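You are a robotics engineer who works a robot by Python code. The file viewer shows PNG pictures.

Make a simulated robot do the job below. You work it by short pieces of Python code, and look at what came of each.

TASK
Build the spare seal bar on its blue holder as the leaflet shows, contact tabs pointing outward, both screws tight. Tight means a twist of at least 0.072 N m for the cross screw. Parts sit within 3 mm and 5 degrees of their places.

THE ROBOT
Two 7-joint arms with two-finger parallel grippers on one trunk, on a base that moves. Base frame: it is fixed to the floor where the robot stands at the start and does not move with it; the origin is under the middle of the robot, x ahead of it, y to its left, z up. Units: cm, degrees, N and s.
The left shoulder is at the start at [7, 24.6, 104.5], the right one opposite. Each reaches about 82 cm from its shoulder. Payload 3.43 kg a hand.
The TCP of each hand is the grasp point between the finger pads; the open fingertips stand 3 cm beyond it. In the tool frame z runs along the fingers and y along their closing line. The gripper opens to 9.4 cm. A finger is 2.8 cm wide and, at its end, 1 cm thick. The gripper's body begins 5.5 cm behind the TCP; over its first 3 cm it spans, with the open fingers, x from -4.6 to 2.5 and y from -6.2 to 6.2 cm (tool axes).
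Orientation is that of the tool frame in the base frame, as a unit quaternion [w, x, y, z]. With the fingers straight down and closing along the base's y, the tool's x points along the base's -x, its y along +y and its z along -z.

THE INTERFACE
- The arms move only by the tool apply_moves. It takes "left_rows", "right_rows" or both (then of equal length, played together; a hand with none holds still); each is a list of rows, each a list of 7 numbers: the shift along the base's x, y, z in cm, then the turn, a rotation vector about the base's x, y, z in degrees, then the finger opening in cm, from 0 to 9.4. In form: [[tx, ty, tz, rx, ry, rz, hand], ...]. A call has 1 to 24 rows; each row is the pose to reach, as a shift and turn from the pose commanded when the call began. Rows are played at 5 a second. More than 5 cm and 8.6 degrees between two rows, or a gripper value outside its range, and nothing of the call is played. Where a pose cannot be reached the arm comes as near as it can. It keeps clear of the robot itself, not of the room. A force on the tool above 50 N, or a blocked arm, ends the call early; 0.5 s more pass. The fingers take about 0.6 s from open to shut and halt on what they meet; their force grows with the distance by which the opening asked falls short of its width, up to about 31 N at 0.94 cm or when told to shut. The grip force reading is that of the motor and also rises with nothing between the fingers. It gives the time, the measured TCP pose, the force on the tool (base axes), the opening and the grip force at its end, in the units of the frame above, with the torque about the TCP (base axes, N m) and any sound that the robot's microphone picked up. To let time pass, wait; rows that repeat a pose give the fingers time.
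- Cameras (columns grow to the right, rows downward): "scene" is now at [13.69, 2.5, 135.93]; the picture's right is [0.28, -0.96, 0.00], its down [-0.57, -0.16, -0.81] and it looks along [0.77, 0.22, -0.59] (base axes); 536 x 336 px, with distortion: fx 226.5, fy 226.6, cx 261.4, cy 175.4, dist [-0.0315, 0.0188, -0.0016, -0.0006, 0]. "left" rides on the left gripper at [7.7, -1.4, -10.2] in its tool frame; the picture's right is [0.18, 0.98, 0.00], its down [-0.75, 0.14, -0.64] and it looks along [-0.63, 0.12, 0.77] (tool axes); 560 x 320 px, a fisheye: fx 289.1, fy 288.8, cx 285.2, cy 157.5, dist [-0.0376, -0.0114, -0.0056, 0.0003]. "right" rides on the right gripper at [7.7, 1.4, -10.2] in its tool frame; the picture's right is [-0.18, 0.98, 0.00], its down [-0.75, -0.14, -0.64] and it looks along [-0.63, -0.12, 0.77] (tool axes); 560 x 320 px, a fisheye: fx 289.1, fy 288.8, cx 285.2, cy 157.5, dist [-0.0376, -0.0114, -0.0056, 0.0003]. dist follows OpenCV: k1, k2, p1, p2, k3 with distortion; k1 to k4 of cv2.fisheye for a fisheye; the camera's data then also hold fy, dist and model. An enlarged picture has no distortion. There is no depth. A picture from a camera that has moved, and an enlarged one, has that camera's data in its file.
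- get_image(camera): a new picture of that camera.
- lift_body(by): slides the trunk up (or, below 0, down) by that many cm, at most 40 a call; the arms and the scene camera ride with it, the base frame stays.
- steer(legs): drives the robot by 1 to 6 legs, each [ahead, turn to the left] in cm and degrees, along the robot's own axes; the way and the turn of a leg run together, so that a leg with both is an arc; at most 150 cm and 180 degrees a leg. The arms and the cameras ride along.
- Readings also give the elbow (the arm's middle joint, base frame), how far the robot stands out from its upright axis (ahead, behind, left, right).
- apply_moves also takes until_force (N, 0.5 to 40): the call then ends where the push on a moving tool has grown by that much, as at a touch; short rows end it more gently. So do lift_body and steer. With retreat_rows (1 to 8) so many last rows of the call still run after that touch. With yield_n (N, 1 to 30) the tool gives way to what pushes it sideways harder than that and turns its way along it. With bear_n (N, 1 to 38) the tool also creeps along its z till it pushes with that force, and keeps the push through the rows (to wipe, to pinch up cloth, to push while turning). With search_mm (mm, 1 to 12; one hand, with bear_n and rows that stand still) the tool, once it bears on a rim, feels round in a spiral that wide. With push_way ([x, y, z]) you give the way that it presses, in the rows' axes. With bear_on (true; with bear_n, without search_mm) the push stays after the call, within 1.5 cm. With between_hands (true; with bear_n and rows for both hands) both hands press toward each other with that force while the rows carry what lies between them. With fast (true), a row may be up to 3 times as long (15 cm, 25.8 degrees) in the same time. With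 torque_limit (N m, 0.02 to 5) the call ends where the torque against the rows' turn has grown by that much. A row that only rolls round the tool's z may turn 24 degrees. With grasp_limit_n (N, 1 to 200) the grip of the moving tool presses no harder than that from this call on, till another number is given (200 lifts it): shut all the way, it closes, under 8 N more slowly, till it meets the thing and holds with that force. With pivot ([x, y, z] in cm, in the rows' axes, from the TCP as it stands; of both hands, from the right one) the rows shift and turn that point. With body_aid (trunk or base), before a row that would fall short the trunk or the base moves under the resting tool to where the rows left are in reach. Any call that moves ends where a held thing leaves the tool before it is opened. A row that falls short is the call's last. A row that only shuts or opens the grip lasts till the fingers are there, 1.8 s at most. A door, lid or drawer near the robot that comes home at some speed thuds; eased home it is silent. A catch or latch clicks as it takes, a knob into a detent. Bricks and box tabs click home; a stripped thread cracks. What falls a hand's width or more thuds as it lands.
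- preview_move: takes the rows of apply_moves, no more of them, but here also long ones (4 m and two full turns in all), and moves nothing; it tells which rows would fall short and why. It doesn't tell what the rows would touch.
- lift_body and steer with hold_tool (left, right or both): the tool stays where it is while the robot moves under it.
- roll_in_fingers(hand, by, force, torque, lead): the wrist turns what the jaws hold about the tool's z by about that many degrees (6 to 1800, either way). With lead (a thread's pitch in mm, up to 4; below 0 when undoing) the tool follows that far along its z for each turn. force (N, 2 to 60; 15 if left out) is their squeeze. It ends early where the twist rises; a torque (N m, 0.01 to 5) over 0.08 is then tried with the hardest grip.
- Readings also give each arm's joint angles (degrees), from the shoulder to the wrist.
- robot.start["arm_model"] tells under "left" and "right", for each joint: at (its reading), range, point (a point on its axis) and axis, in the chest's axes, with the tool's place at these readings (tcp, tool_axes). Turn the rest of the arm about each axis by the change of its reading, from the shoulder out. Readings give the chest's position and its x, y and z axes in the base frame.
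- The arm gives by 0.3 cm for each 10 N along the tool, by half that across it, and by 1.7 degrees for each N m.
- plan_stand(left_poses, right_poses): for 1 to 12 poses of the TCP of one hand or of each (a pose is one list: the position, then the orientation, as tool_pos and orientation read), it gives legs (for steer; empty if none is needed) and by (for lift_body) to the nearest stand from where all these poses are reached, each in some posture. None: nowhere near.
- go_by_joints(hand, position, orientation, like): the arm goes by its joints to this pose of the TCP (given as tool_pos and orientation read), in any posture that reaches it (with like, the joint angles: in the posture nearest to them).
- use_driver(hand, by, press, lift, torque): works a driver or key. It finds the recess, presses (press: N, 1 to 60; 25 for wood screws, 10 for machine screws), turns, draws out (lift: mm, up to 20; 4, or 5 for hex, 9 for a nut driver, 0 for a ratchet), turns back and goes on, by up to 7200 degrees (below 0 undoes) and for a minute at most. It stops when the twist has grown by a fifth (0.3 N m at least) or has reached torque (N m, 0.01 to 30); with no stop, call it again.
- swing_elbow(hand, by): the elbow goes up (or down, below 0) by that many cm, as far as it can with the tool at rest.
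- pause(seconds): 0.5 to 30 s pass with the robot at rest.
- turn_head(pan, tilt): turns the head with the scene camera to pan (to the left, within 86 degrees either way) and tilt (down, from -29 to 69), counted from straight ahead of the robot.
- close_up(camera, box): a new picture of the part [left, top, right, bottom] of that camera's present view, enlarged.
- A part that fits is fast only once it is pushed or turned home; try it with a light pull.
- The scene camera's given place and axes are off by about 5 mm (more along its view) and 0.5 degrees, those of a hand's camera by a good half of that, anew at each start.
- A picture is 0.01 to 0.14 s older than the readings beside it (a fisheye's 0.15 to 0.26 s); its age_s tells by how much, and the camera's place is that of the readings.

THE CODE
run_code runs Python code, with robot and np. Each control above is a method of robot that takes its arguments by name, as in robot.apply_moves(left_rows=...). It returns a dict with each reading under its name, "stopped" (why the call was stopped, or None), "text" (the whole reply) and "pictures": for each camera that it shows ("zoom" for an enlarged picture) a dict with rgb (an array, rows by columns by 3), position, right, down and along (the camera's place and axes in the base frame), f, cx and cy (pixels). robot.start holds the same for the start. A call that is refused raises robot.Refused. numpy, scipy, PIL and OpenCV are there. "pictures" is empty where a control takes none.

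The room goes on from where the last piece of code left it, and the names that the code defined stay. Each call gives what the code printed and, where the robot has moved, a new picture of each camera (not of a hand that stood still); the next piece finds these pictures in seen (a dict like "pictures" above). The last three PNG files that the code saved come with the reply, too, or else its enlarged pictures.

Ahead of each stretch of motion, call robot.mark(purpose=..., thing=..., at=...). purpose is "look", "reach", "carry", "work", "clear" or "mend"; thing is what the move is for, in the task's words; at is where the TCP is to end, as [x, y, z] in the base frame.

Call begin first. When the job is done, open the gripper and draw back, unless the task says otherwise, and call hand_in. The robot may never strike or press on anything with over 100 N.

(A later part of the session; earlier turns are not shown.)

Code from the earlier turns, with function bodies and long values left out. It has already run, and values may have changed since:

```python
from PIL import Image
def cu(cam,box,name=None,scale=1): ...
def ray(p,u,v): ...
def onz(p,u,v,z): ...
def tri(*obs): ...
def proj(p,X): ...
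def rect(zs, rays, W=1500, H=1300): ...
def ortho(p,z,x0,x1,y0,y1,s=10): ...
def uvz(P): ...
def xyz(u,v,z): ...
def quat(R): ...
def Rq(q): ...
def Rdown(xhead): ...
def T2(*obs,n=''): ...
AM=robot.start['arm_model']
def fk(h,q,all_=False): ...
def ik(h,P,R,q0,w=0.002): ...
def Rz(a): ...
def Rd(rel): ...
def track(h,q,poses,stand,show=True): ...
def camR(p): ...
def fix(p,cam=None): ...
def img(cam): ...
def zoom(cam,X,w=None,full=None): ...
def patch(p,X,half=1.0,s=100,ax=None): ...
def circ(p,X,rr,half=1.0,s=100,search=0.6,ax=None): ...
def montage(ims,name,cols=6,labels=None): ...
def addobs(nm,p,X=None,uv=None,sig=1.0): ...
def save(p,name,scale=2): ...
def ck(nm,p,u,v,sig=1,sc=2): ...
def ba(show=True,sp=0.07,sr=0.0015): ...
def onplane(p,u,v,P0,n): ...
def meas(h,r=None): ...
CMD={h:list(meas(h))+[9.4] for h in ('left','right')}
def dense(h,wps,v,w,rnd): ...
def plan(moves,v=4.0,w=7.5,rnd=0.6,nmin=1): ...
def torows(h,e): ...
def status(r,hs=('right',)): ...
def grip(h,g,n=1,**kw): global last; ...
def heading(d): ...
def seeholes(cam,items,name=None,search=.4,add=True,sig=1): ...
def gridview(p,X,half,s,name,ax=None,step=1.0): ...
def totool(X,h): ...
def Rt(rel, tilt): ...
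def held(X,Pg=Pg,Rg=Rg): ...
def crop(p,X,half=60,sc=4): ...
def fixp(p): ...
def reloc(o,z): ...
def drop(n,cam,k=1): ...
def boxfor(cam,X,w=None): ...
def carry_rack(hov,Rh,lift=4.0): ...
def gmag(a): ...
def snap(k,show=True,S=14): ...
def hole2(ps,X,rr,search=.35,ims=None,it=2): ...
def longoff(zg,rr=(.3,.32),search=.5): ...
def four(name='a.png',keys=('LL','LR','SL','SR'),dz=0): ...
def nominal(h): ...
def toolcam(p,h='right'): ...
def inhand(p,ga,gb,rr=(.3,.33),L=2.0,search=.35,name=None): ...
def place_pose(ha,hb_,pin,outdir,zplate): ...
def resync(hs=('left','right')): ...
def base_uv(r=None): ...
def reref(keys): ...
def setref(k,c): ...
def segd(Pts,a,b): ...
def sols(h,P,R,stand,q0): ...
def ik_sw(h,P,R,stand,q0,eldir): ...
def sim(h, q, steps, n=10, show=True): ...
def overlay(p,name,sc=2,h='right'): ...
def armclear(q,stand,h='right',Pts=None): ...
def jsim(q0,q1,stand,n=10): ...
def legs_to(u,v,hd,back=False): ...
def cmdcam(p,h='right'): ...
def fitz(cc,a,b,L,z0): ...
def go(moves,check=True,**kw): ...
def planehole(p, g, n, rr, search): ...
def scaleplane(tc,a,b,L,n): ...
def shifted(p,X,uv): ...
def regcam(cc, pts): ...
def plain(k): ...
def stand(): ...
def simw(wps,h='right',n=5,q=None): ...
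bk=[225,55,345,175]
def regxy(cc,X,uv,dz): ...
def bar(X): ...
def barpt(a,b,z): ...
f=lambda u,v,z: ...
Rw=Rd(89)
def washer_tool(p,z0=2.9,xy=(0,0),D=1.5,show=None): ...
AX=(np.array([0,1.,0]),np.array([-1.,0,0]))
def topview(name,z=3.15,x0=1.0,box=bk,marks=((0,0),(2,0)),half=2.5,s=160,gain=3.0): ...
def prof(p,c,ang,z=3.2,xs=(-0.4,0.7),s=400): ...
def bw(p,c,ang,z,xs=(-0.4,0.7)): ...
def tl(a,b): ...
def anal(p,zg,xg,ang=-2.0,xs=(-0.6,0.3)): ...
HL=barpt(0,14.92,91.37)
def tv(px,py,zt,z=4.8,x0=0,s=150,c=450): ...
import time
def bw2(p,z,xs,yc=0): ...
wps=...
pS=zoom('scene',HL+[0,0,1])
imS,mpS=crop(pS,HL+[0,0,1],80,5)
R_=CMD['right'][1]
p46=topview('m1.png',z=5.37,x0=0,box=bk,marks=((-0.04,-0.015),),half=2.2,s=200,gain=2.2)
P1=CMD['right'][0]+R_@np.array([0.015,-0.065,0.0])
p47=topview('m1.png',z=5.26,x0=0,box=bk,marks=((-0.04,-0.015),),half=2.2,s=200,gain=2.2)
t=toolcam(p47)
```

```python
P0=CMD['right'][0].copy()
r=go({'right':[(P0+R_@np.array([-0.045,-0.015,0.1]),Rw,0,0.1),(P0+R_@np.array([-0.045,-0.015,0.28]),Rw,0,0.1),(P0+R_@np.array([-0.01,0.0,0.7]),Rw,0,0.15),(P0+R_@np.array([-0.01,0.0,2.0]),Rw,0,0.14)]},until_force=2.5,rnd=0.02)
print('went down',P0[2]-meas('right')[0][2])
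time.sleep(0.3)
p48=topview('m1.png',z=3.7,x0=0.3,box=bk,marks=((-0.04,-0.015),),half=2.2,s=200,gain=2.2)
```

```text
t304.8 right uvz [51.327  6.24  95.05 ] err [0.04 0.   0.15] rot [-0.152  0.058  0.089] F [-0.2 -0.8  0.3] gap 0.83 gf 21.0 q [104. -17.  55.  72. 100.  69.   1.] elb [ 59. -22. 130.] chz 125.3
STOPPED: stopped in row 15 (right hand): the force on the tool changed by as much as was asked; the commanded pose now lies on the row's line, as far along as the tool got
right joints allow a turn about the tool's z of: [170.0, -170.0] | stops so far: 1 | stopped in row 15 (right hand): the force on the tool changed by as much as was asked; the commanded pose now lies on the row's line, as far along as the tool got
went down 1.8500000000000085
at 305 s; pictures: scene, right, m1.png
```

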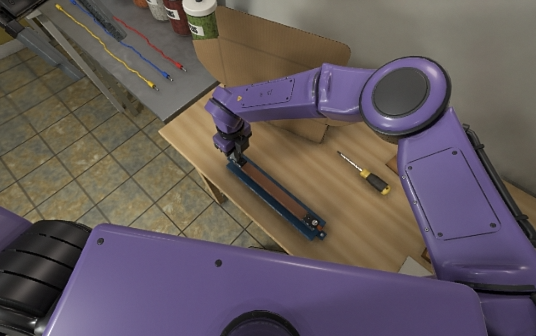

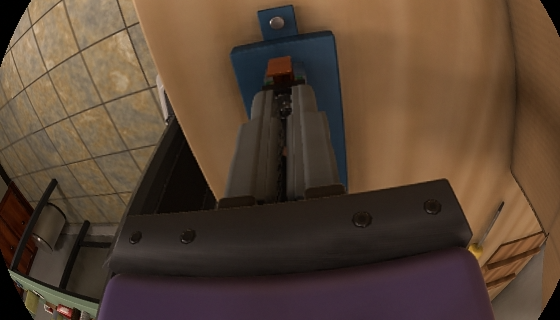

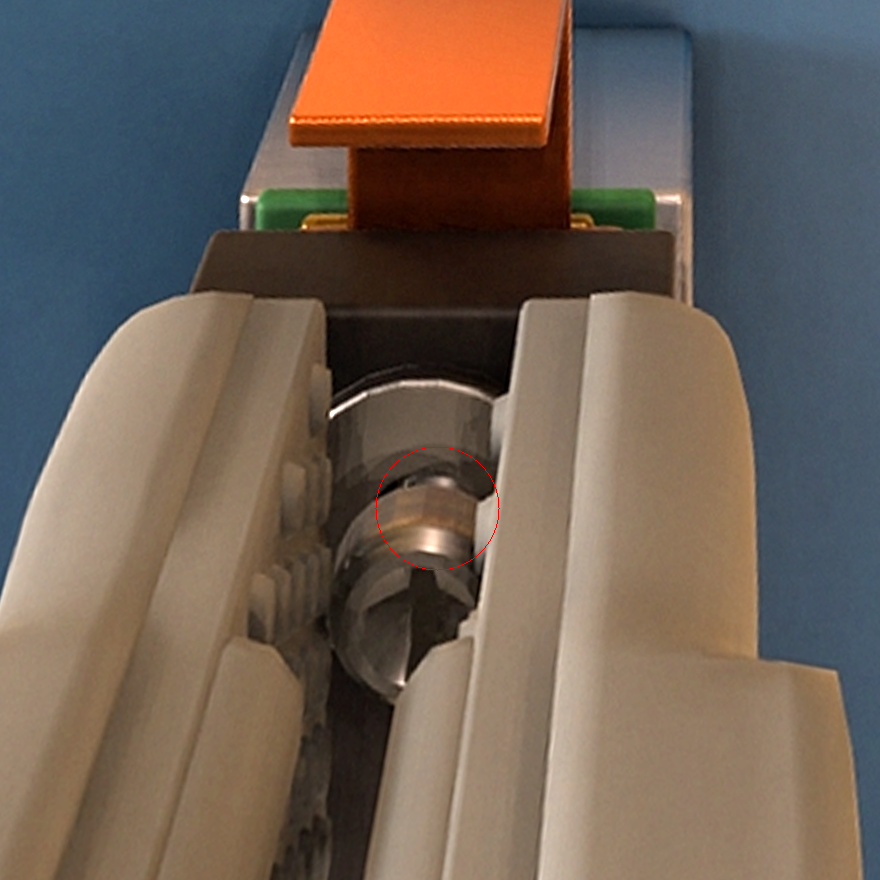

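```python
robot.mark(purpose='work',thing='second cross screw',at=[float(x) for x in CMD['right'][0]])
P0=meas('right')[0].copy()
rows=[[0,0,0,0,0,0,0]]*2+[[0,0,0,0,0,-float(k),0] for k in np.arange(15,151,15.0)]
print(robot.preview_move(right_rows=rows)['text'])
last=robot.apply_moves(right_rows=rows,bear_n=3.0,torque_limit=0.15)
print(last['stopped']);resync(['right']);CMD['right'][2]=0;status(last);print('torque',last['right_torque'],'dz',CMD['right'][0][2]-P0[2],'heading',heading(CMD['right'][1][:,0]))
p49=fix(cu('right',[215,35,355,175],'r.png',2),'right')
```

```text
every row is in reach
None
t307.8 right uvz [51.305  6.153 94.91 ] err [0. 0. 0.] rot [0. 0. 0.] F [ 0.7 -0.4  2.3] gap 0.83 gf 19.9 q [107. -18.  52.  73. 105.  66. 151.] elb [ 58. -22. 132.] chz 125.3
right joints allow a turn about the tool's z of: [20.0, -320.0] | stops so far: 1
torque [-0.01, 0.0, 0.02] dz -0.14000000000000057 heading -61.46613117455414
at 308 s; pictures: scene, right, r.png
```

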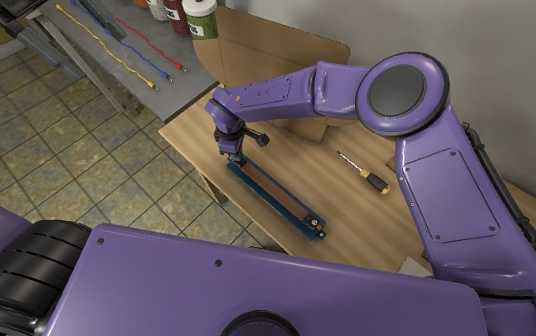

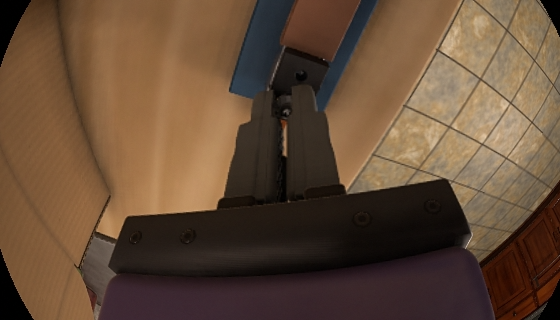

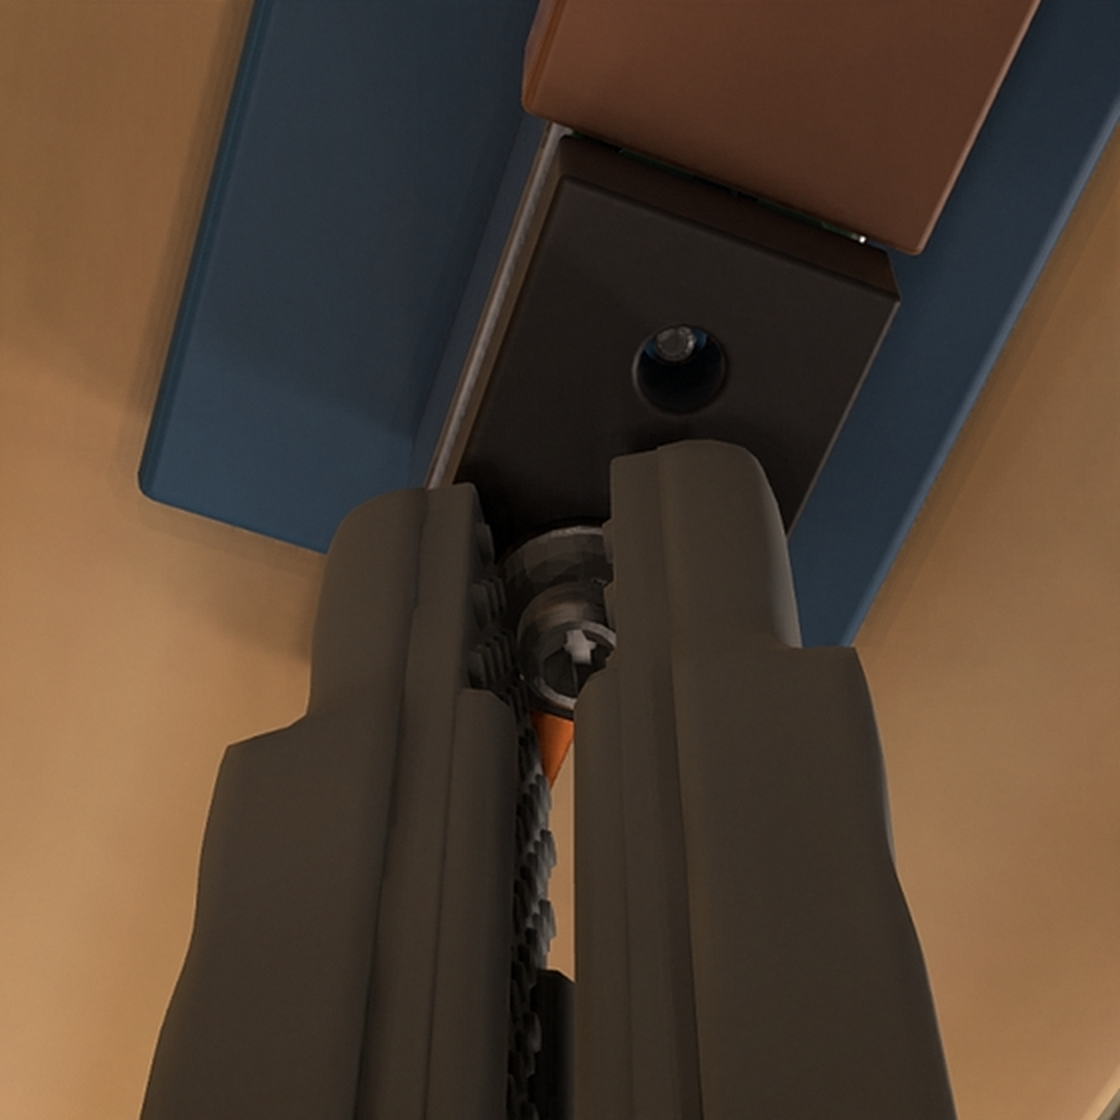

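```python
rows=[[0,0,0,0,0,0,1.32]]*2+[[0,0,0,0,0,float(k),1.32] for k in np.linspace(0,294,15)[1:]]
t_=robot.preview_move(right_rows=rows)['text'];print(t_)
assert 'every row' in t_
last=robot.apply_moves(right_rows=rows);resync(['right']);CMD['right'][2]=1.32;status(last)
p50=topview('m1.png',z=2.75,x0=0,box=bk,marks=((-0.05,-0.02),),half=2.0,s=200,gain=2.2)
```

```text
every row is in reach
t311.8 right uvz [51.302  6.196 94.88 ] err [0. 0. 0.] rot [0. 0. 0.] F [-0.1  0.8  0.9] gap 1.33 gf 0.1 q [ 100.  -15.   59.   72.   91.   72. -142.] elb [ 59. -23. 129.] chz 125.45
right joints allow a turn about the tool's z of: [310.0, -30.0] | stops so far: 1
at 312 s; pictures: scene, right, m1.png
```

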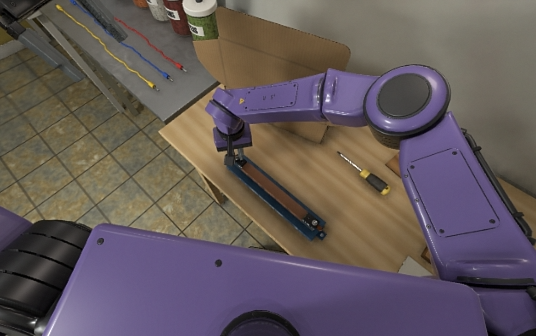

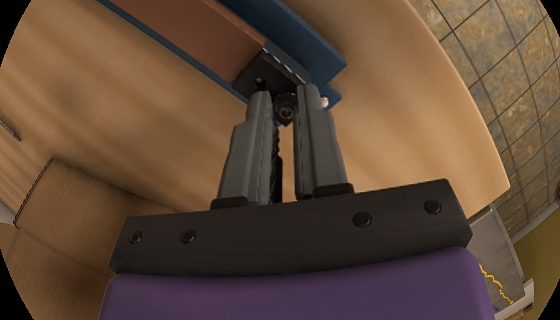

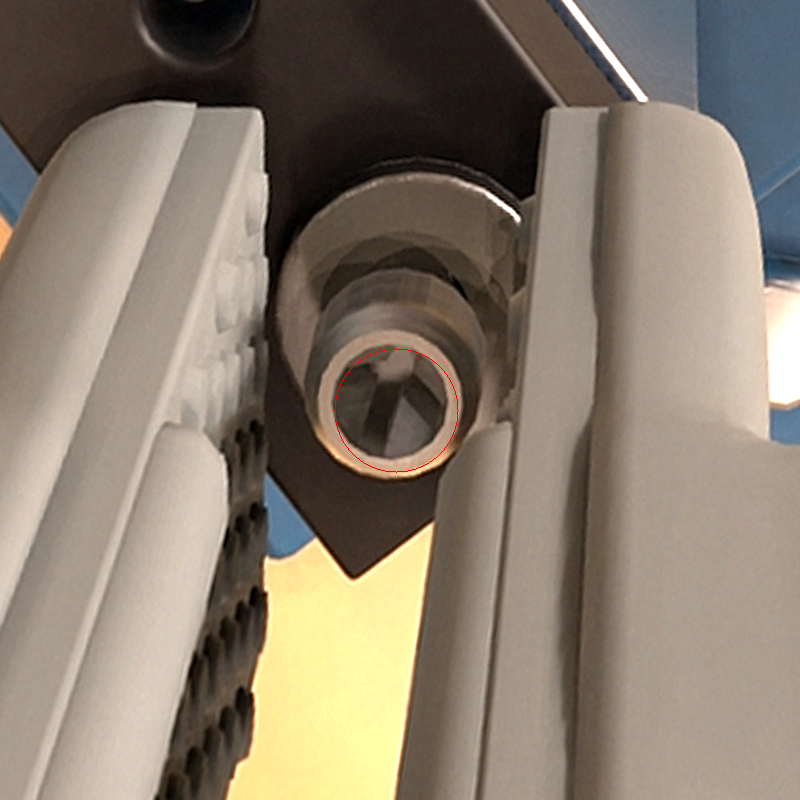

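```python
P0=meas('right')[0].copy()
rows=[[0,0,0,0,0,0,0]]*4+[[0,0,0,0,0,-float(k),0] for k in np.arange(15,211,15.0)]
last=robot.apply_moves(right_rows=rows,bear_n=3.0,torque_limit=0.15)
print(last['stopped']);resync(['right']);CMD['right'][2]=0;status(last);print('torque',last['right_torque'],'dz',CMD['right'][0][2]-P0[2],'heading',heading(CMD['right'][1][:,0]))
p51=fix(cu('right',[215,35,355,175],'r.png',2),'right')
fs=img('scene');pD=fix(cu('scene',[325,135,405,205],'d.png',2),'scene');print(pD['rgb'].shape)
```

```text
None
t317.0 right uvz [51.307  6.217 94.71 ] err [0. 0. 0.] rot [0. 0. 0.] F [-0.2 -1.6  2.4] gap 0.82 gf 13.2 q [ 97. -13.  61.  72.  87.  75.  68.] elb [ 60. -23. 128.] chz 125.45
right joints allow a turn about the tool's z of: [100.0, -240.0] | stops so far: 1
torque [-0.05, 0.05, 0.04] dz -0.1700000000000017 heading 22.487294947929033
(332, 536, 3)
at 317 s; pictures: scene, right, r.png, d.png
```

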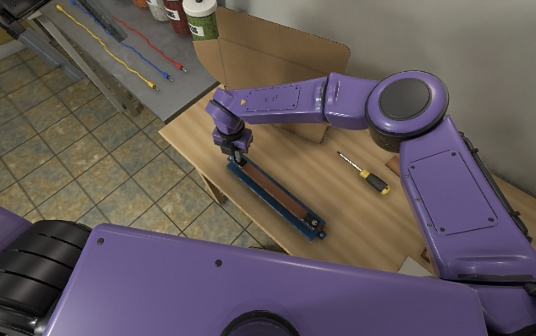

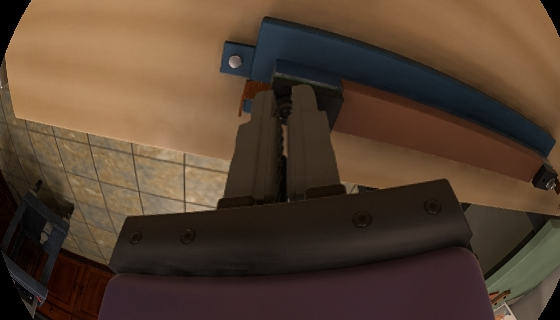

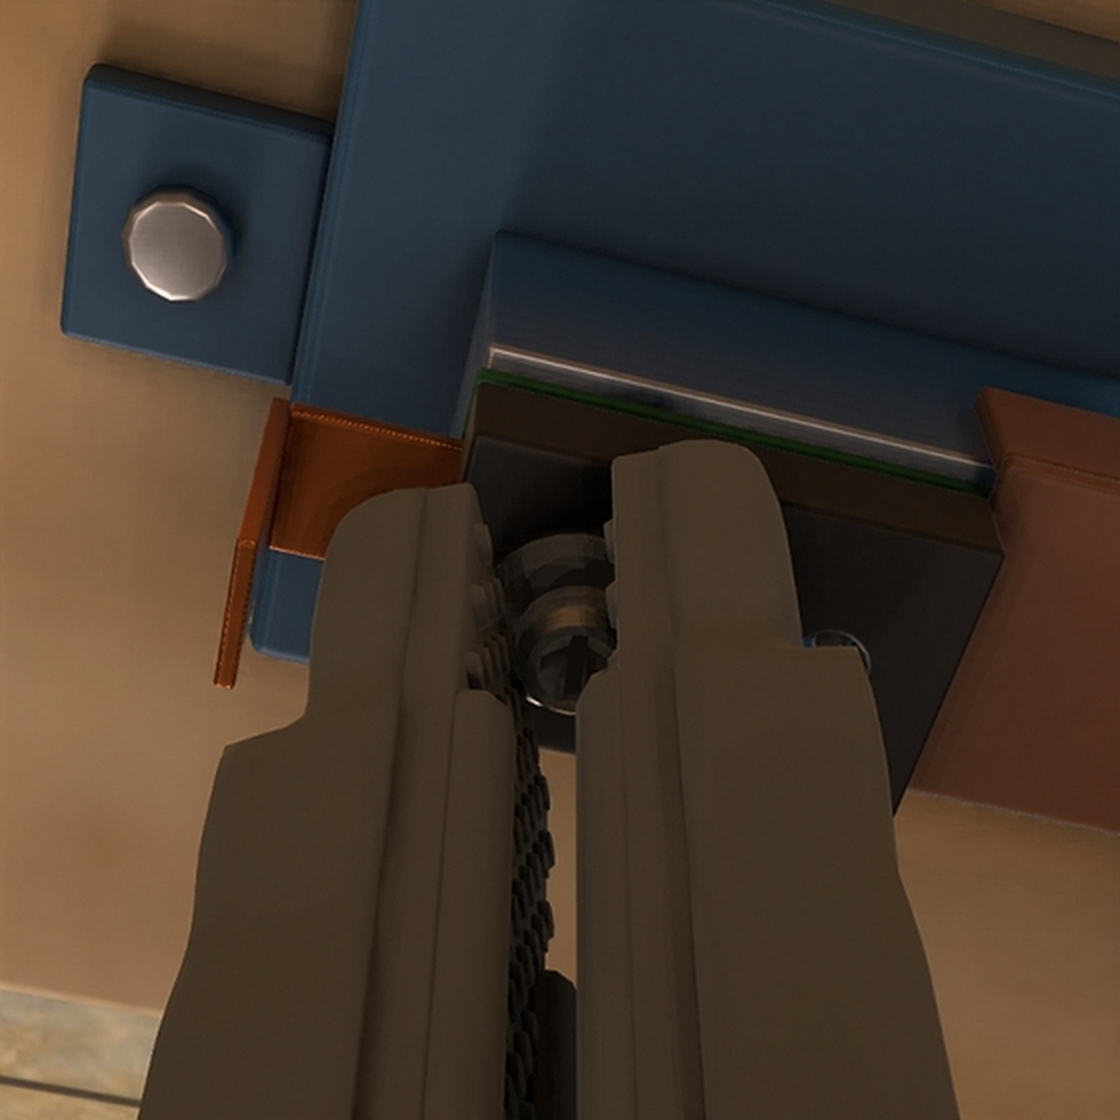

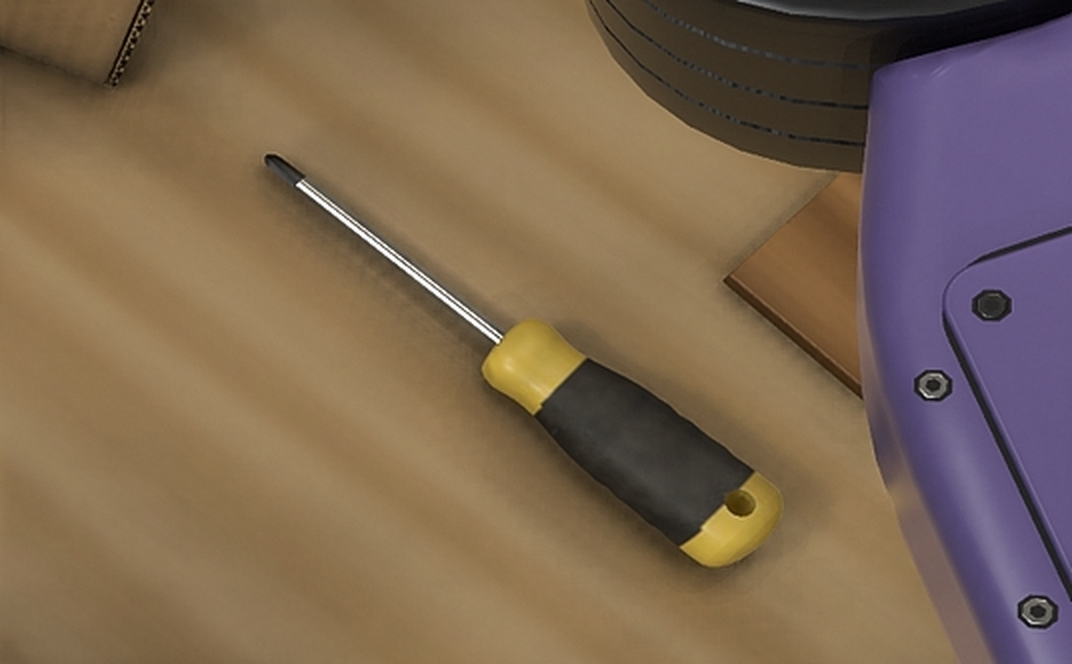

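```python
for z in (87.4,):
    T_=onz(pD,267/2,157/2,z);N_=onz(pD,502/2,343/2,z);B_=onz(pD,752/2,546/2,z);K_=onz(pD,563/2,388/2,z)
    print(uvz(T_),uvz(N_),uvz(K_),uvz(B_),'len',np.linalg.norm(T_-B_),'handle',np.linalg.norm(N_-B_),'yellow neck',np.linalg.norm(N_-K_),'hd',heading(T_-B_))
    print('dia',np.linalg.norm(onz(pD,672/2,410/2,z)-onz(pD,605/2,488/2,z)),'neck',np.linalg.norm(onz(pD,560/2,335/2,z)-onz(pD,508/2,393/2,z)),'collar',np.linalg.norm(onz(pD,540/2,321/2,z)-onz(pD,486/2,380/2,z)))
DRV=dict(tip=T_,neck=N_,butt=B_)
SL=xyz(51.3,6.2,92.4);SR=xyz(50.9,-23.85,92.4)
qL=np.array(last['left_joint angles']);print(qL,AM['left']['range'])
s0=np.array(stand())
for hd in (32.4,22,14,6):
  for back in (0,6):
    s1=s0.copy();s1[3]=hd;s1[:2]-=back*np.array([np.cos(np.radians(hd)),np.sin(np.radians(hd))]);print('--',s1.round(1))
    for nm,S in (('L',SL),('R',SR)):
        o=[]
        for sw in (30,60,90,120):
            q,e,e2=ik_sw('left',S+[0,0,16.5],Rd(0),s1,qL,sw);o.append('%d:%s e%.1f/%.2f'%(sw,np.round(q).astype(int),e,e2))
        print(nm,' '.join(o))
```

```text
[ 76.356 -15.428  87.4  ] [ 75.553 -25.498  87.4  ] [ 75.461 -27.919  87.4  ] [ 74.608 -35.451  87.4  ] len 20.099459657031588 handle 9.998026804532948 yellow neck 2.422645339100862 hd 85.00997671233151
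dia 3.9609162952204824 neck 3.0526363468242725 collar 3.1397727652457075
[ 154.9   76.3   50.2   99.9    7.5 -132.3  -25.2] [[-66.0, 170.0], [-23.0, 147.0], [-147.0, 147.0], [2.0, 144.0], [-164.0, 164.0], [-164.0, 164.0], [-172.0, 172.0]]
-- [ 22.7 -28.5 125.4  32.4]
L 30:[ 149   19   30  118  -26  -58 -149] e0.0/0.00 60:[ 129   40   53  118  -45  -82 -125] e0.0/0.00 90:[  92   48   92  118  -50 -113 -106] e0.0/0.00 120:[  57   39  129  118  -38 -157  -78] e0.0/0.00
R 30:[ 143  -11   67  110  -23  -60 -105] e0.0/0.00 60:[118  -3  79 110 -43 -83 -82] e0.0/0.00 90:[  92   -1   93  110  -50 -113  -64] e0.0/0.00 120:[  66   -6  107  110  -43 -153  -39] e0.0/0.00
-- [ 17.6 -31.7 125.4  32.4]
L 30:[ 142   16   30  104  -22  -62 -154] e0.0/0.00 60:[ 123   35   55  104  -42  -84 -131] e0.0/0.00 90:[  92   43   91  104  -51 -113 -114] e0.0/0.00 120:[  62   34  127  104  -46 -151  -91] e0.0/0.00
R 30:[ 139  -11   61  102  -21  -63 -114] e0.0/0.00 60:[116  -2  76 102 -42 -84 -92] e0.0/0.00 90:[  92    1   93  102  -51 -113  -74] e0.0/0.00 120:[  68   -4  109  102  -47 -150  -52] e0.0/0.00
-- [ 22.7 -28.5 125.4  22. ]
L 30:[ 160   27   16  128  -29  -55 -147] e0.0/0.00 60:[ 144   52   37  128  -46  -80 -122] e0.0/0.00 90:[  93   66   91  128  -49 -113 -102] e0.0/0.00 120:[  44   51  144  128  -32 -161  -70] e0.0/0.00
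R 30:[144  -3  63 118 -26 -58 -99] e0.0/0.00 60:[119   7  76 118 -45 -82 -75] e0.0/0.00 90:[  92    9   93  118  -50 -113  -56] e0.0/0.00 120:[  65    4  109  118  -38 -157  -28] e0.0/0.00
-- [ 17.1 -30.7 125.4  22. ]
L 30:[ 151   24   19  115  -25  -59 -151] e0.0/0.00 60:[ 134   47   43  115  -44  -82 -127] e0.0/0.00 90:[  93   58   91  115  -50 -113 -108] e0.0/0.00 120:[  52   47  137  115  -40 -155  -82] e0.0/0.00
R 30:[ 141   -3   57  109  -23  -60 -108] e0.0/0.00 60:[118   8  73 109 -43 -83 -85] e0.0/0.00 90:[  92   11   93  109  -51 -113  -67] e0.0/0.00 120:[  66    5  112  109  -43 -153  -42] e0.0/0.00
-- [ 22.7 -28.5 125.4  14. ]
L 30:[ 170   32    4  135  -33  -55 -144] e0.3/0.05 60:[ 165   59   15  136  -47  -79 -121] e0.0/0.00 90:[  97   80   88  136  -49 -113 -101] e0.0/0.00 120:[  40   72  147  135  -44 -134  -88] e0.1/0.25
R 30:[146   3  59 124 -28 -56 -94] e0.0/0.00 60:[120  14  74 124 -46 -81 -69] e0.0/0.00 90:[  92   17   93  124  -50 -113  -50] e0.0/0.00 120:[  63   11  112  124  -34 -159  -19] e0.0/0.00
-- [ 16.9 -30.  125.4  14. ]
L 30:[ 160   29    9  123  -27  -56 -149] e0.0/0.00 60:[ 149   55   28  123  -45  -81 -125] e0.0/0.00 90:[  95   71   89  123  -50 -113 -105] e0.0/0.00 120:[  43   59  147  123  -40 -150  -82] e0.0/0.07
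R 30:[ 143    2   53  115  -25  -58 -103] e0.0/0.00 60:[119  15  71 115 -44 -82 -79] e0.0/0.00 90:[  92   19   93  115  -50 -113  -61] e0.0/0.00 120:[  65   13  114  115  -40 -156  -34] e0.0/0.00
-- [ 22.7 -28.5 125.4   6. ]
L 30:[  36  105  147  143  -50  -98 -112] e0.6/0.82 60:[  36  103  147  143  -50 -101 -110] e0.3/0.36 90:[  82   96  104  142  -48 -113 -102] e0.0/0.00 120:[ 170  111   20  143  -38 -145  -82] e0.2/0.14
R 30:[149   9  55 131 -29 -54 -89] e0.0/0.00 60:[123  22  72 131 -46 -80 -64] e0.0/0.00 90:[  91   26   94  131  -49 -113  -44] e0.0/0.00 120:[  61   19  114  131  -30 -162  -11] e0.0/0.00
-- [ 16.7 -29.1 125.4   6. ]
L 30:[ 170   28   -5  130  -26  -52 -152] e0.3/0.07 60:[ 170   61    7  130  -47  -82 -122] e0.1/0.03 90:[ 105   85   80  130  -49 -113 -104] e0.0/0.00 120:[  40   80  147  130  -47 -125  -96] e0.2/0.35
R 30:[146   8  49 121 -27 -57 -98] e0.0/0.00 60:[122  22  68 121 -45 -81 -74] e0.0/0.00 90:[  92   27   93  121  -50 -113  -55] e0.0/0.00 120:[  63   20  117  121  -36 -158  -26] e0.0/0.00
at 317 s; pictures: none, as the robot has not moved
```

```python
cands={k:v for k,v in globals().items() if isinstance(v,dict) and 'rgb' in v and 'position' in v and (v.get('cam')=='scene')}
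print({k:(uvz(v['position']).round(0).tolist(),v['rgb'].shape[:2],round(v['f'])) for k,v in cands.items()})
pA=fix(cu('scene',[290,40,410,160]),'scene')
pB=fix(cu('left',[350,40,510,200]),'left')
Image.fromarray(pA['rgb']).resize((pA['rgb'].shape[1]*2,pA['rgb'].shape[0]*2)).save('a.png');Image.fromarray(pB['rgb']).resize((pB['rgb'].shape[1]*2,pB['rgb'].shape[0]*2)).save('b.png')
print(uvz(pA['position']),uvz(pB['position']))
```

```text
{'zA': ([12.0, -7.0, 136.0], (332, 536), 1275), 'zB': ([12.0, -7.0, 136.0], (332, 536), 1871), 'zD': ([12.0, -7.0, 136.0], (332, 536), 354), 'zF': ([12.0, -7.0, 136.0], (332, 536), 530), 'zK': ([35.0, -22.0, 150.0], (332, 536), 674), 'zM': ([35.0, -22.0, 150.0], (332, 536), 1358), 'zN': ([35.0, -22.0, 150.0], (332, 536), 1354), 'zO': ([35.0, -22.0, 150.0], (332, 536), 1338), 'zP': ([35.0, -22.0, 150.0], (332, 536), 747), 'zS': ([35.0, -22.0, 150.0], (332, 536), 1339), 'zX': ([35.0, -22.0, 150.0], (332, 536), 626), 'zDf': ([12.0, -7.0, 136.0], (332, 536), 354), 'zS1': ([50.0, -27.0, 153.0], (332, 536), 1328), 'zS2': ([50.0, -27.0, 153.0], (332, 536), 1336), 'pr': ([32.0, -23.0, 153.0], (332, 536), 1352), 'nR': ([32.0, -23.0, 153.0], (332, 536), 1352), 'psL': ([32.0, -23.0, 153.0], (332, 536), 1361), 'psR': ([32.0, -23.0, 153.0], (332, 536), 1352), 'psN': ([32.0, -23.0, 153.0], (332, 536), 1361), 'zKf': ([35.0, -22.0, 150.0], (332, 536), 674), 'zAf': ([12.0, -7.0, 136.0], (332, 536), 1275), 'nL': ([32.0, -23.0, 153.0], (332, 536), 1361), 'pS': ([31.0, -22.0, 153.0], (332, 536), 1361), 'nRn': ([32.0, -23.0, 153.0], (332, 536), 1352), 'fs': ([31.0, -22.0, 153.0], (336, 536), 226), 'pD': ([31.0, -22.0, 153.0], (332, 536), 1063)}
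[ 31.409 -22.079 153.041] [ 32.958  32.244 134.175]
at 317 s; pictures: a.png, b.png
```

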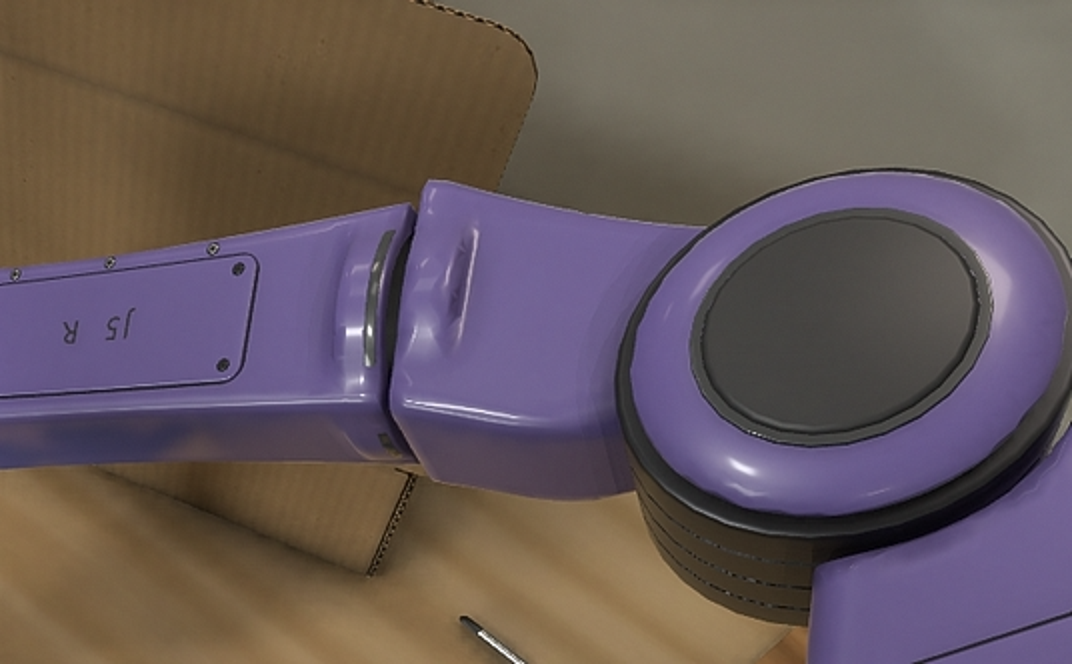

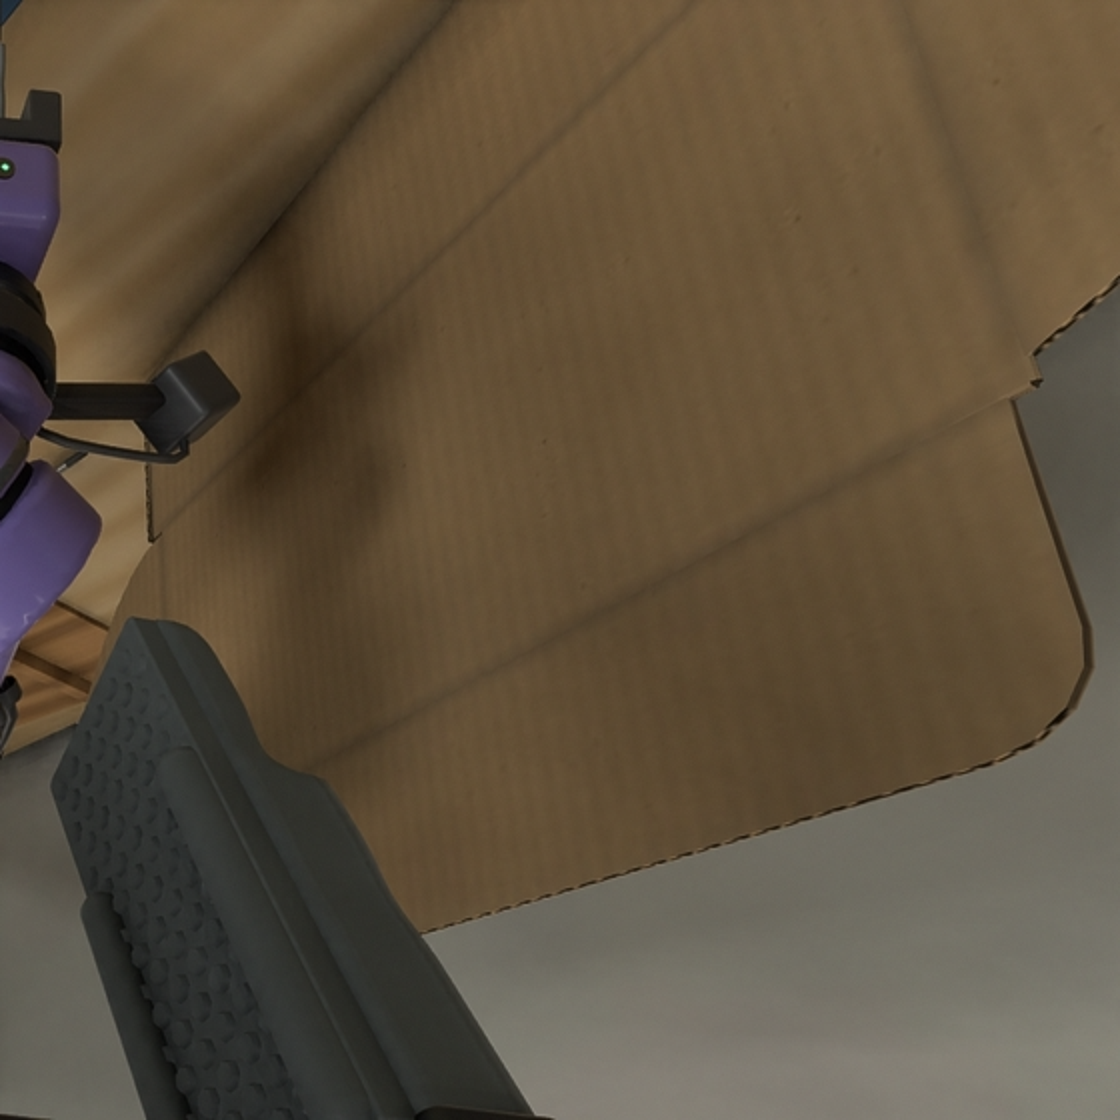

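```python
nrm=xyz(1,0.25,0);nrm/=np.linalg.norm(nrm);P_=xyz(76,-9,90)
def onpl(p,a,b):
    o,d=ray(p,a,b);return o+d*((P_-o)@nrm)/(d@nrm)
FL=[onpl(fs,a,b) for a,b in ((324,142),(328,126),(345,126),(360,120),(371,109),(374,102),(343,81),(350,53))]
for X in FL: print(uvz(X).round(1))
print(uvz(onpl(pA,371/2,575/2)).round(1),uvz(onpl(pA,415/2,475/2)).round(1),uvz(onpl(pA,537/2,75/2)).round(1))
```

```text
[ 76.3 -10.1  87.8]
[76.1 -9.2 96.1]
[ 77.1 -13.6  99. ]
[ 77.8 -16.2 103.4]
[ 78.  -17.1 108.3]
[ 77.9 -16.8 110.6]
[ 75.8  -8.3 113.2]
[ 75.6  -7.5 120.3]
[76.1 -9.3 86. ] [76.1 -9.3 96.4] [ 75.6  -7.6 120.3]
at 317 s; pictures: none, as the robot has not moved
```

```python
a_=(DRV['tip']-DRV['butt']);a_/=np.linalg.norm(a_)
Gs=DRV['butt']+a_*11.8
Rpk=Rt(-95,6)
Ppk=Gs-Rpk[:,2]*1.7;print(uvz(Ppk))
# carton points
CP=np.array([xyz(76-0.25*(v+9),v,z) for v in np.arange(-9,28,2) for z in np.arange(86,122,2)]+[xyz(76-0.25*(v+9),v,z) for v,zl,zh in ((-11,97.3,112.6),(-13.6,99,111.8),(-15,101,111.3),(-16.2,103.4,111),(-17.1,107,110)) for z in np.linspace(zl,zh,6)])
def handpts(P,R,h):
    sy=1 if h=='right' else -1
    pts=[(x,y,z) for x in (-4.6,2.5) for y in (-6.2,0,6.2) for z in (-5.5,-8.5,-11)]+[(7.7+a,1.4*sy+b,-10.2+c) for a in (-2,2.5) for b in (-2,2) for c in (-3,1.5)]
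    return P+np.array(pts)@R.T
def cartonclear(P,R,q,h): 
    return round(np.linalg.norm(handpts(P,R,h)[:,None]-CP[None],axis=2).min(),1),armclear(q,stand(),h,CP)[0].round(1)
P0,R0=CMD['right'][0].copy(),CMD['right'][1].copy()
HO=xyz(63,-8,103.5);Rho=Rt(80,-84);Pho=HO-Rho[:,2]*1.7
w_pick=[(P0+[0,0,2.5],R0,1.6,1.3),(xyz(57,-8,100),Rd(-5),2.2),(xyz(68,-24,99),Rd(-70),2.6),(Ppk+xyz(-0.6,-0.9,5),Rpk,2.6)]
w_car=[(Ppk,Rpk,0),(Ppk+xyz(-1,-1.5,5),Rpk,0),(xyz(68,-27,98),Rd(-70),0),(xyz(64,-24,100),Rt(-15,-15),0),(xyz(63,-17,102),Rt(40,-45),0),(Pho,Rho,0)]
q=np.array(last['right_joint angles']);prev=(P0,R0,stand())
for w in w_pick+w_car:
    q=sim('right',q,[prev,(w[0],w[1],stand())],n=6);print('      carton',cartonclear(w[0],w[1],q,'right'));prev=(w[0],w[1],stand())
qHO=q
print('LEFT');PL0,RL0=meas('left');print(uvz(PL0),heading(RL0[:,0]))
RLh=Rd(170);PLh=HO+[0,0,8.3]
q=np.array(last['left_joint angles']);prev=(PL0,RL0,stand())
for P,R in ((PLh+xyz(-8,10,14),Rt(150,10)),(PLh+[0,0,9],RLh),(PLh,RLh),(SL+[0,0,17.5],RLh),(SR+[0,0,17.5],RLh)):
    q=sim('left',q,[prev,(P,R,stand())],n=6);print('      carton',cartonclear(P,R,q,'left'));prev=(P,R,stand())
```

```text
[ 75.619 -23.873  89.091]
[51.  6. 97.] [100. -12.  63.  74.  88.  78.  68.] err 0.00 clear [14.3 14.1 25.3 50.1] elbow [ 60. -23. 129.]
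      carton (np.float64(9.7), array([41.3, 17.2, 13.7, 15.2]))
[ 57.  -8. 100.] [111.  17.  60. 109.  83.  73. 102.] err 0.00 clear [14.3 12.8 22.3 35.7] elbow [ 68. -36. 134.]
      carton (np.float64(8.4), array([41.3, 25.5, 13.3, 13.2]))
[ 68. -24.  99.] [119.  52.  45. 124.  73.  74. 146.] err 0.00 clear [14.3 10.9 15.8 21.5] elbow [ 69. -54. 133.]
      carton (np.float64(5.7), array([41.3, 37.8, 10.8,  7.4]))
[ 75. -25.  94.] [109.  56.  46. 112.  73.  64. 162.] err 0.00 clear [14.3  9.2 14.  21.6] elbow [ 69. -55. 129.]
      carton (np.float64(5.3), array([41.3, 37.3,  7. ,  4.6]))
[ 76. -24.  89.] [101.  51.  47. 105.  73.  57. 164.] err 0.00 clear [14.3  7.9 13.  22.5] elbow [ 70. -53. 127.]
      carton (np.float64(5.5), array([41.3, 34.4,  5.5,  4. ]))
[ 75. -25.  94.] [110.  57.  45. 113.  72.  64. 162.] err 0.00 clear [14.3  8.2 13.2 21.6] elbow [ 69. -56. 129.]
      carton (np.float64(6.0), array([41.3, 37.8,  7.7,  5.3]))
[ 68. -27.  98.] [121.  58.  41. 127.  69.  74. 144.] err 0.00 clear [14.3  9.4 13.7 18.7] elbow [ 68. -57. 132.]
      carton (np.float64(6.7), array([41.3, 39.3, 12.1,  9.2]))
[ 64. -24. 100.] [127.  38.  40. 135.  61.  75. 115.] err 0.00 clear [14.3 11.1 14.7 19.1] elbow [ 68. -49. 138.]
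      carton (np.float64(10.6), array([41.3, 36.9, 17.4, 13.6]))
[ 63. -17. 102.] [129.  25.  34. 144.  12.  72. 112.] err 0.45 clear [14.3 13.3 17.9 19.3] elbow [ 66. -43. 141.]
      carton (np.float64(12.8), array([41.3, 34.6, 22.9, 17.9]))
[ 63. -10. 104.] [109.  40.  29. 131. -73.  65. 125.] err 0.68 clear [14.3  9.6 10.4 14.9] elbow [ 70. -48. 130.]
      carton (np.float64(9.5), array([41.3, 32. , 18. , 13.7]))
LEFT
[ 38.101  21.435 129.34 ] 106.82965719974824
[ 55.   2. 126.] [151.  31.  54. 107. -16. -85.  17.] err 0.00 clear [49.2 56.6 58.  53.5] elbow [ 21.  15. 147.]
      carton (np.float64(16.2), array([48.7, 49. , 28.1, 22.2]))
[ 63.  -8. 121.] [143.  -0.  53.  86.  -5. -86.  39.] err 0.00 clear [49.2 56.6 45.6 41.3] elbow [ 33.   4. 147.]
      carton (np.float64(8.5), array([48.7, 41.6, 19.7, 13.9]))
[ 63.  -8. 112.] [136.  -2.  49.  91. -15. -72.  37.] err 0.00 clear [49.2 56.6 41.2 37.9] elbow [ 35.   4. 145.]
      carton (np.float64(5.7), array([48.7, 38. , 12.8,  8.5]))
[ 51.   6. 110.] [147.  24.  34. 118. -30. -63.  27.] err 0.00 clear [49.2 56.6 43.1 39.9] elbow [ 24.  14. 147.]
      carton (np.float64(13.6), array([48.7, 46.3, 18.5, 15.6]))
[ 51. -24. 110.] [150. -13.  65. 110. -13. -57.  56.] err 0.00 clear [49.2 55.6 27.1 23.1] elbow [ 33.  -4. 149.]
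      carton (np.float64(21.5), array([48.7, 43.9, 26.9, 24.4]))
at 317 s; pictures: none, as the robot has not moved
```

```python
go({'right':w_pick+[(Ppk,Rpk,2.6)]},preview=True)
robot.mark(purpose='clear',thing='second cross screw',at=[float(x) for x in P0+[0,0,2.5]])
r=grip('right',1.6,n=1)
robot.mark(purpose='reach',thing='screwdriver',at=[float(x) for x in Ppk])
r=go({'right':w_pick},rnd=0.45)
time.sleep(0.3)
p52=fix(cu('right',[170,0,400,230],'r.png',2),'right')
pD2=fix(cu('scene',[215,135,285,185],'d.png',2),'scene')
```

```text
22 rows: every row is in reach
t317.6 right uvz [51.217  6.097 94.69 ] err [-0.09 -0.12 -0.02] rot [0.    0.    0.413] F [ 0.4 -0.2  0.6] gap 1.63 gf 0.2 q [ 97. -13.  61.  72.  86.  75.  68.] elb [ 60. -23. 127.] chz 125.44
right joints allow a turn about the tool's z of: [100.0, -240.0] | stops so far: 1
t322.2 right uvz [ 75.119 -24.808  93.98 ] err [ 0.101 -0.035 -0.111] rot [-0.165 -0.093  0.341] F [1.3 0.2 0.4] gap 2.56 gf 0.0 q [109.  56.  46. 112.  73.  64. 161.] elb [ 69. -55. 130.] chz 125.39
right joints allow a turn about the tool's z of: [10.0, -330.0] | stops so far: 1
at 322 s; pictures: scene, right, r.png, d.png
```

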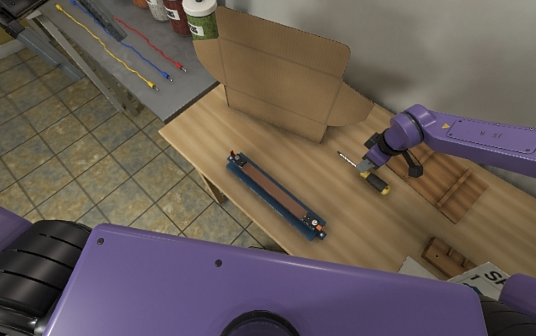

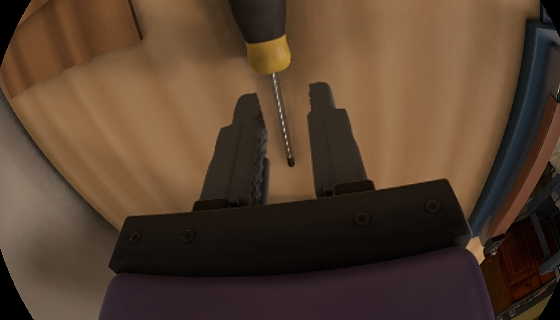

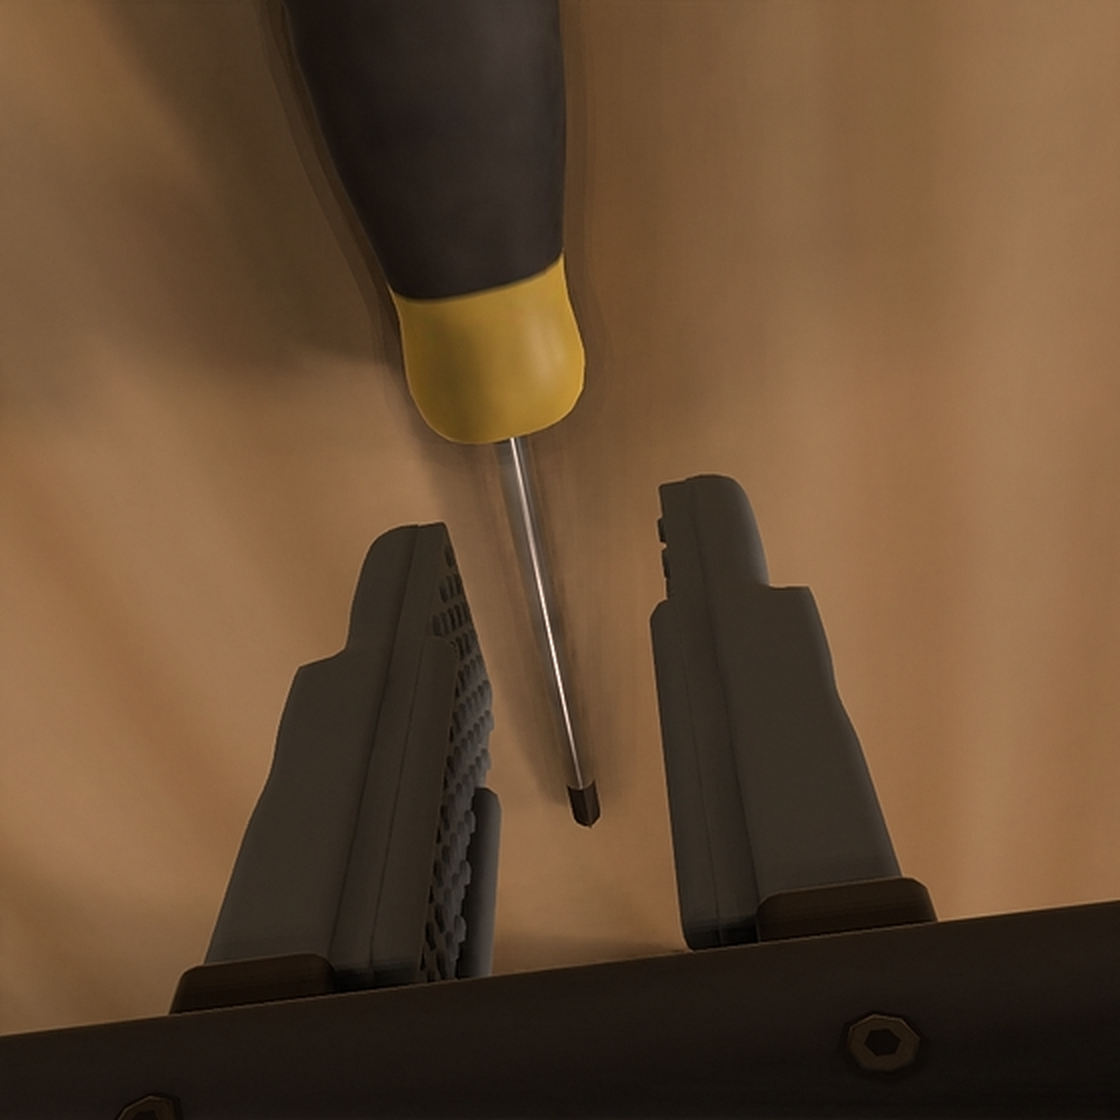

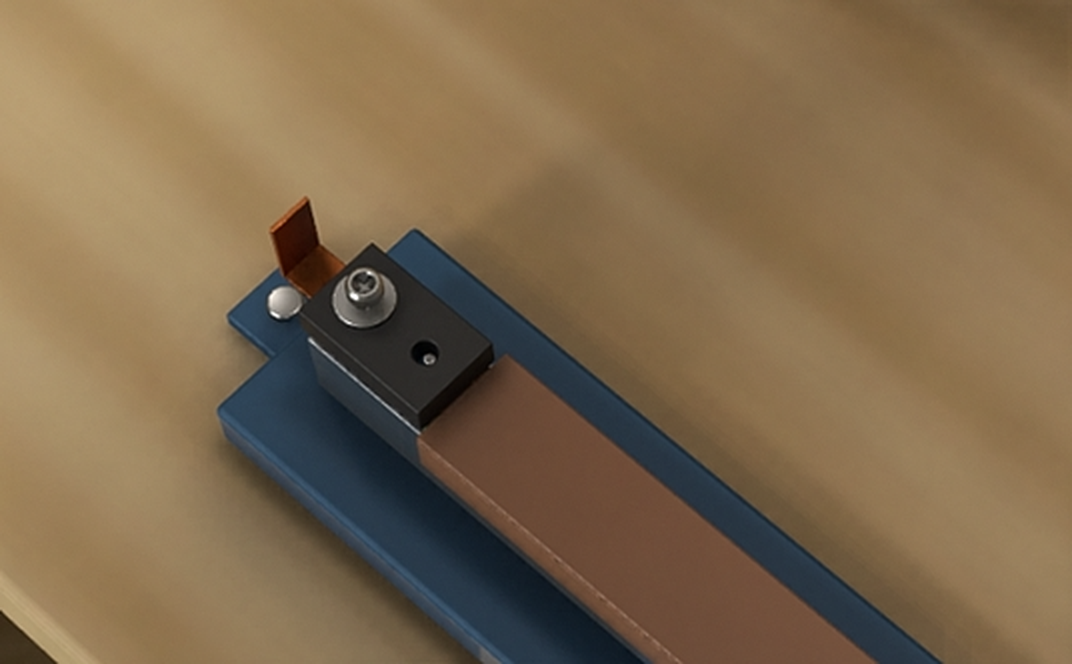

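```python
c=cmdcam(p52)
Tt=T2((c,590,826),(pD,266,156),n='tip');Tb=T2((c,582,783),(pD,300,182),n='bit')
# shaft point near the handle: plane through right camera and shaft line, cut by the scene ray
o,d1=ray(c,509/2,440/2);_,d2=ray(c,582/2,783/2);n_=np.cross(d1,d2);n_/=np.linalg.norm(n_)
os_,ds=ray(pD,500/2,341/2);Nn=os_+ds*((o-os_)@n_)/(ds@n_);print('neck',uvz(Nn),'len',np.linalg.norm(Nn-Tt))
for z in (87.3,87.5,87.7):
    A=onz(c,509/2,440/2,z);B=onz(c,582/2,783/2,z);print(z,uvz(A),uvz(B),heading(B-A),'shaft dia',np.linalg.norm(onz(c,493/2,443/2,z)-onz(c,525/2,437/2,z)),'collar',np.linalg.norm(onz(c,407/2,380/2,z)-onz(c,585/2,355/2,z)),'body',np.linalg.norm(onz(c,296/2,50/2,z)-onz(c,560/2,10/2,z)))
os_,ds=ray(pD,752/2,546/2);Bb=os_+ds*((o-os_)@n_)/(ds@n_);print('butt',uvz(Bb),'len',np.linalg.norm(Bb-Tt))
```

```text
tip [68.369 38.482 86.667] uvz [ 76.954 -15.274  86.667] [0.074, 0.074]
bit [69.194 37.189 86.845] uvz [ 76.739 -16.793  86.845] [0.073, 0.073]
neck [ 75.803 -25.424  87.058] len 10.222931665084893
87.3 [ 75.843 -24.803  87.3  ] [ 76.695 -17.183  87.3  ] 83.61782052725414 shaft dia 0.5036677837610725 collar 2.64190781478089 body 3.2178418357975844
87.5 [ 75.806 -24.909  87.5  ] [ 76.648 -17.383  87.5  ] 83.61782052725414 shaft dia 0.4974226552555814 collar 2.6091500043056097 body 3.1779428459816916
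87.7 [ 75.77  -25.015  87.7  ] [ 76.601 -17.583  87.7  ] 83.61782052725414 shaft dia 0.4911775267501081 collar 2.576392193830343 body 3.138043856165812
butt [ 74.645 -35.463  87.343] len 20.33136684508833
at 322 s; pictures: none, as the robot has not moved
```

```python
a_=(Tt-Nn)/np.linalg.norm(Tt-Nn);DRV.update(tip=Tt,neck=Nn,butt=Bb)
Gs=Nn+a_*2.0
Rpk=Rt(83.6-180,6);Ppk=Gs-Rpk[:,2]*2.3;Ppk[2]=89.35;print(uvz(Gs),uvz(Ppk))
r=go({'right':[(Ppk+[0,0,1.8],Rpk,2.4,1.8),(Ppk,Rpk,2.2,0.6)]},rnd=0.35,until_force=5)
time.sleep(0.2)
p53=fix(cu('right',[170,0,400,230],'r.png',2),'right');t=toolcam(p53)
```

```text
[ 76.028 -23.439  86.982] [ 76.002 -23.678  89.35 ]
t324.7 right uvz [ 75.971 -23.707  89.34 ] err [-0.031 -0.029 -0.01 ] rot [-0.263 -0.077  0.662] F [-0.   0.3 -0.7] gap 2.32 gf 0.0 q [101.  51.  47. 104.  73.  58. 164.] elb [ 70. -52. 127.] chz 125.39
right joints allow a turn about the tool's z of: [10.0, -340.0] | stops so far: 1
at 325 s; pictures: scene, right, r.png
```

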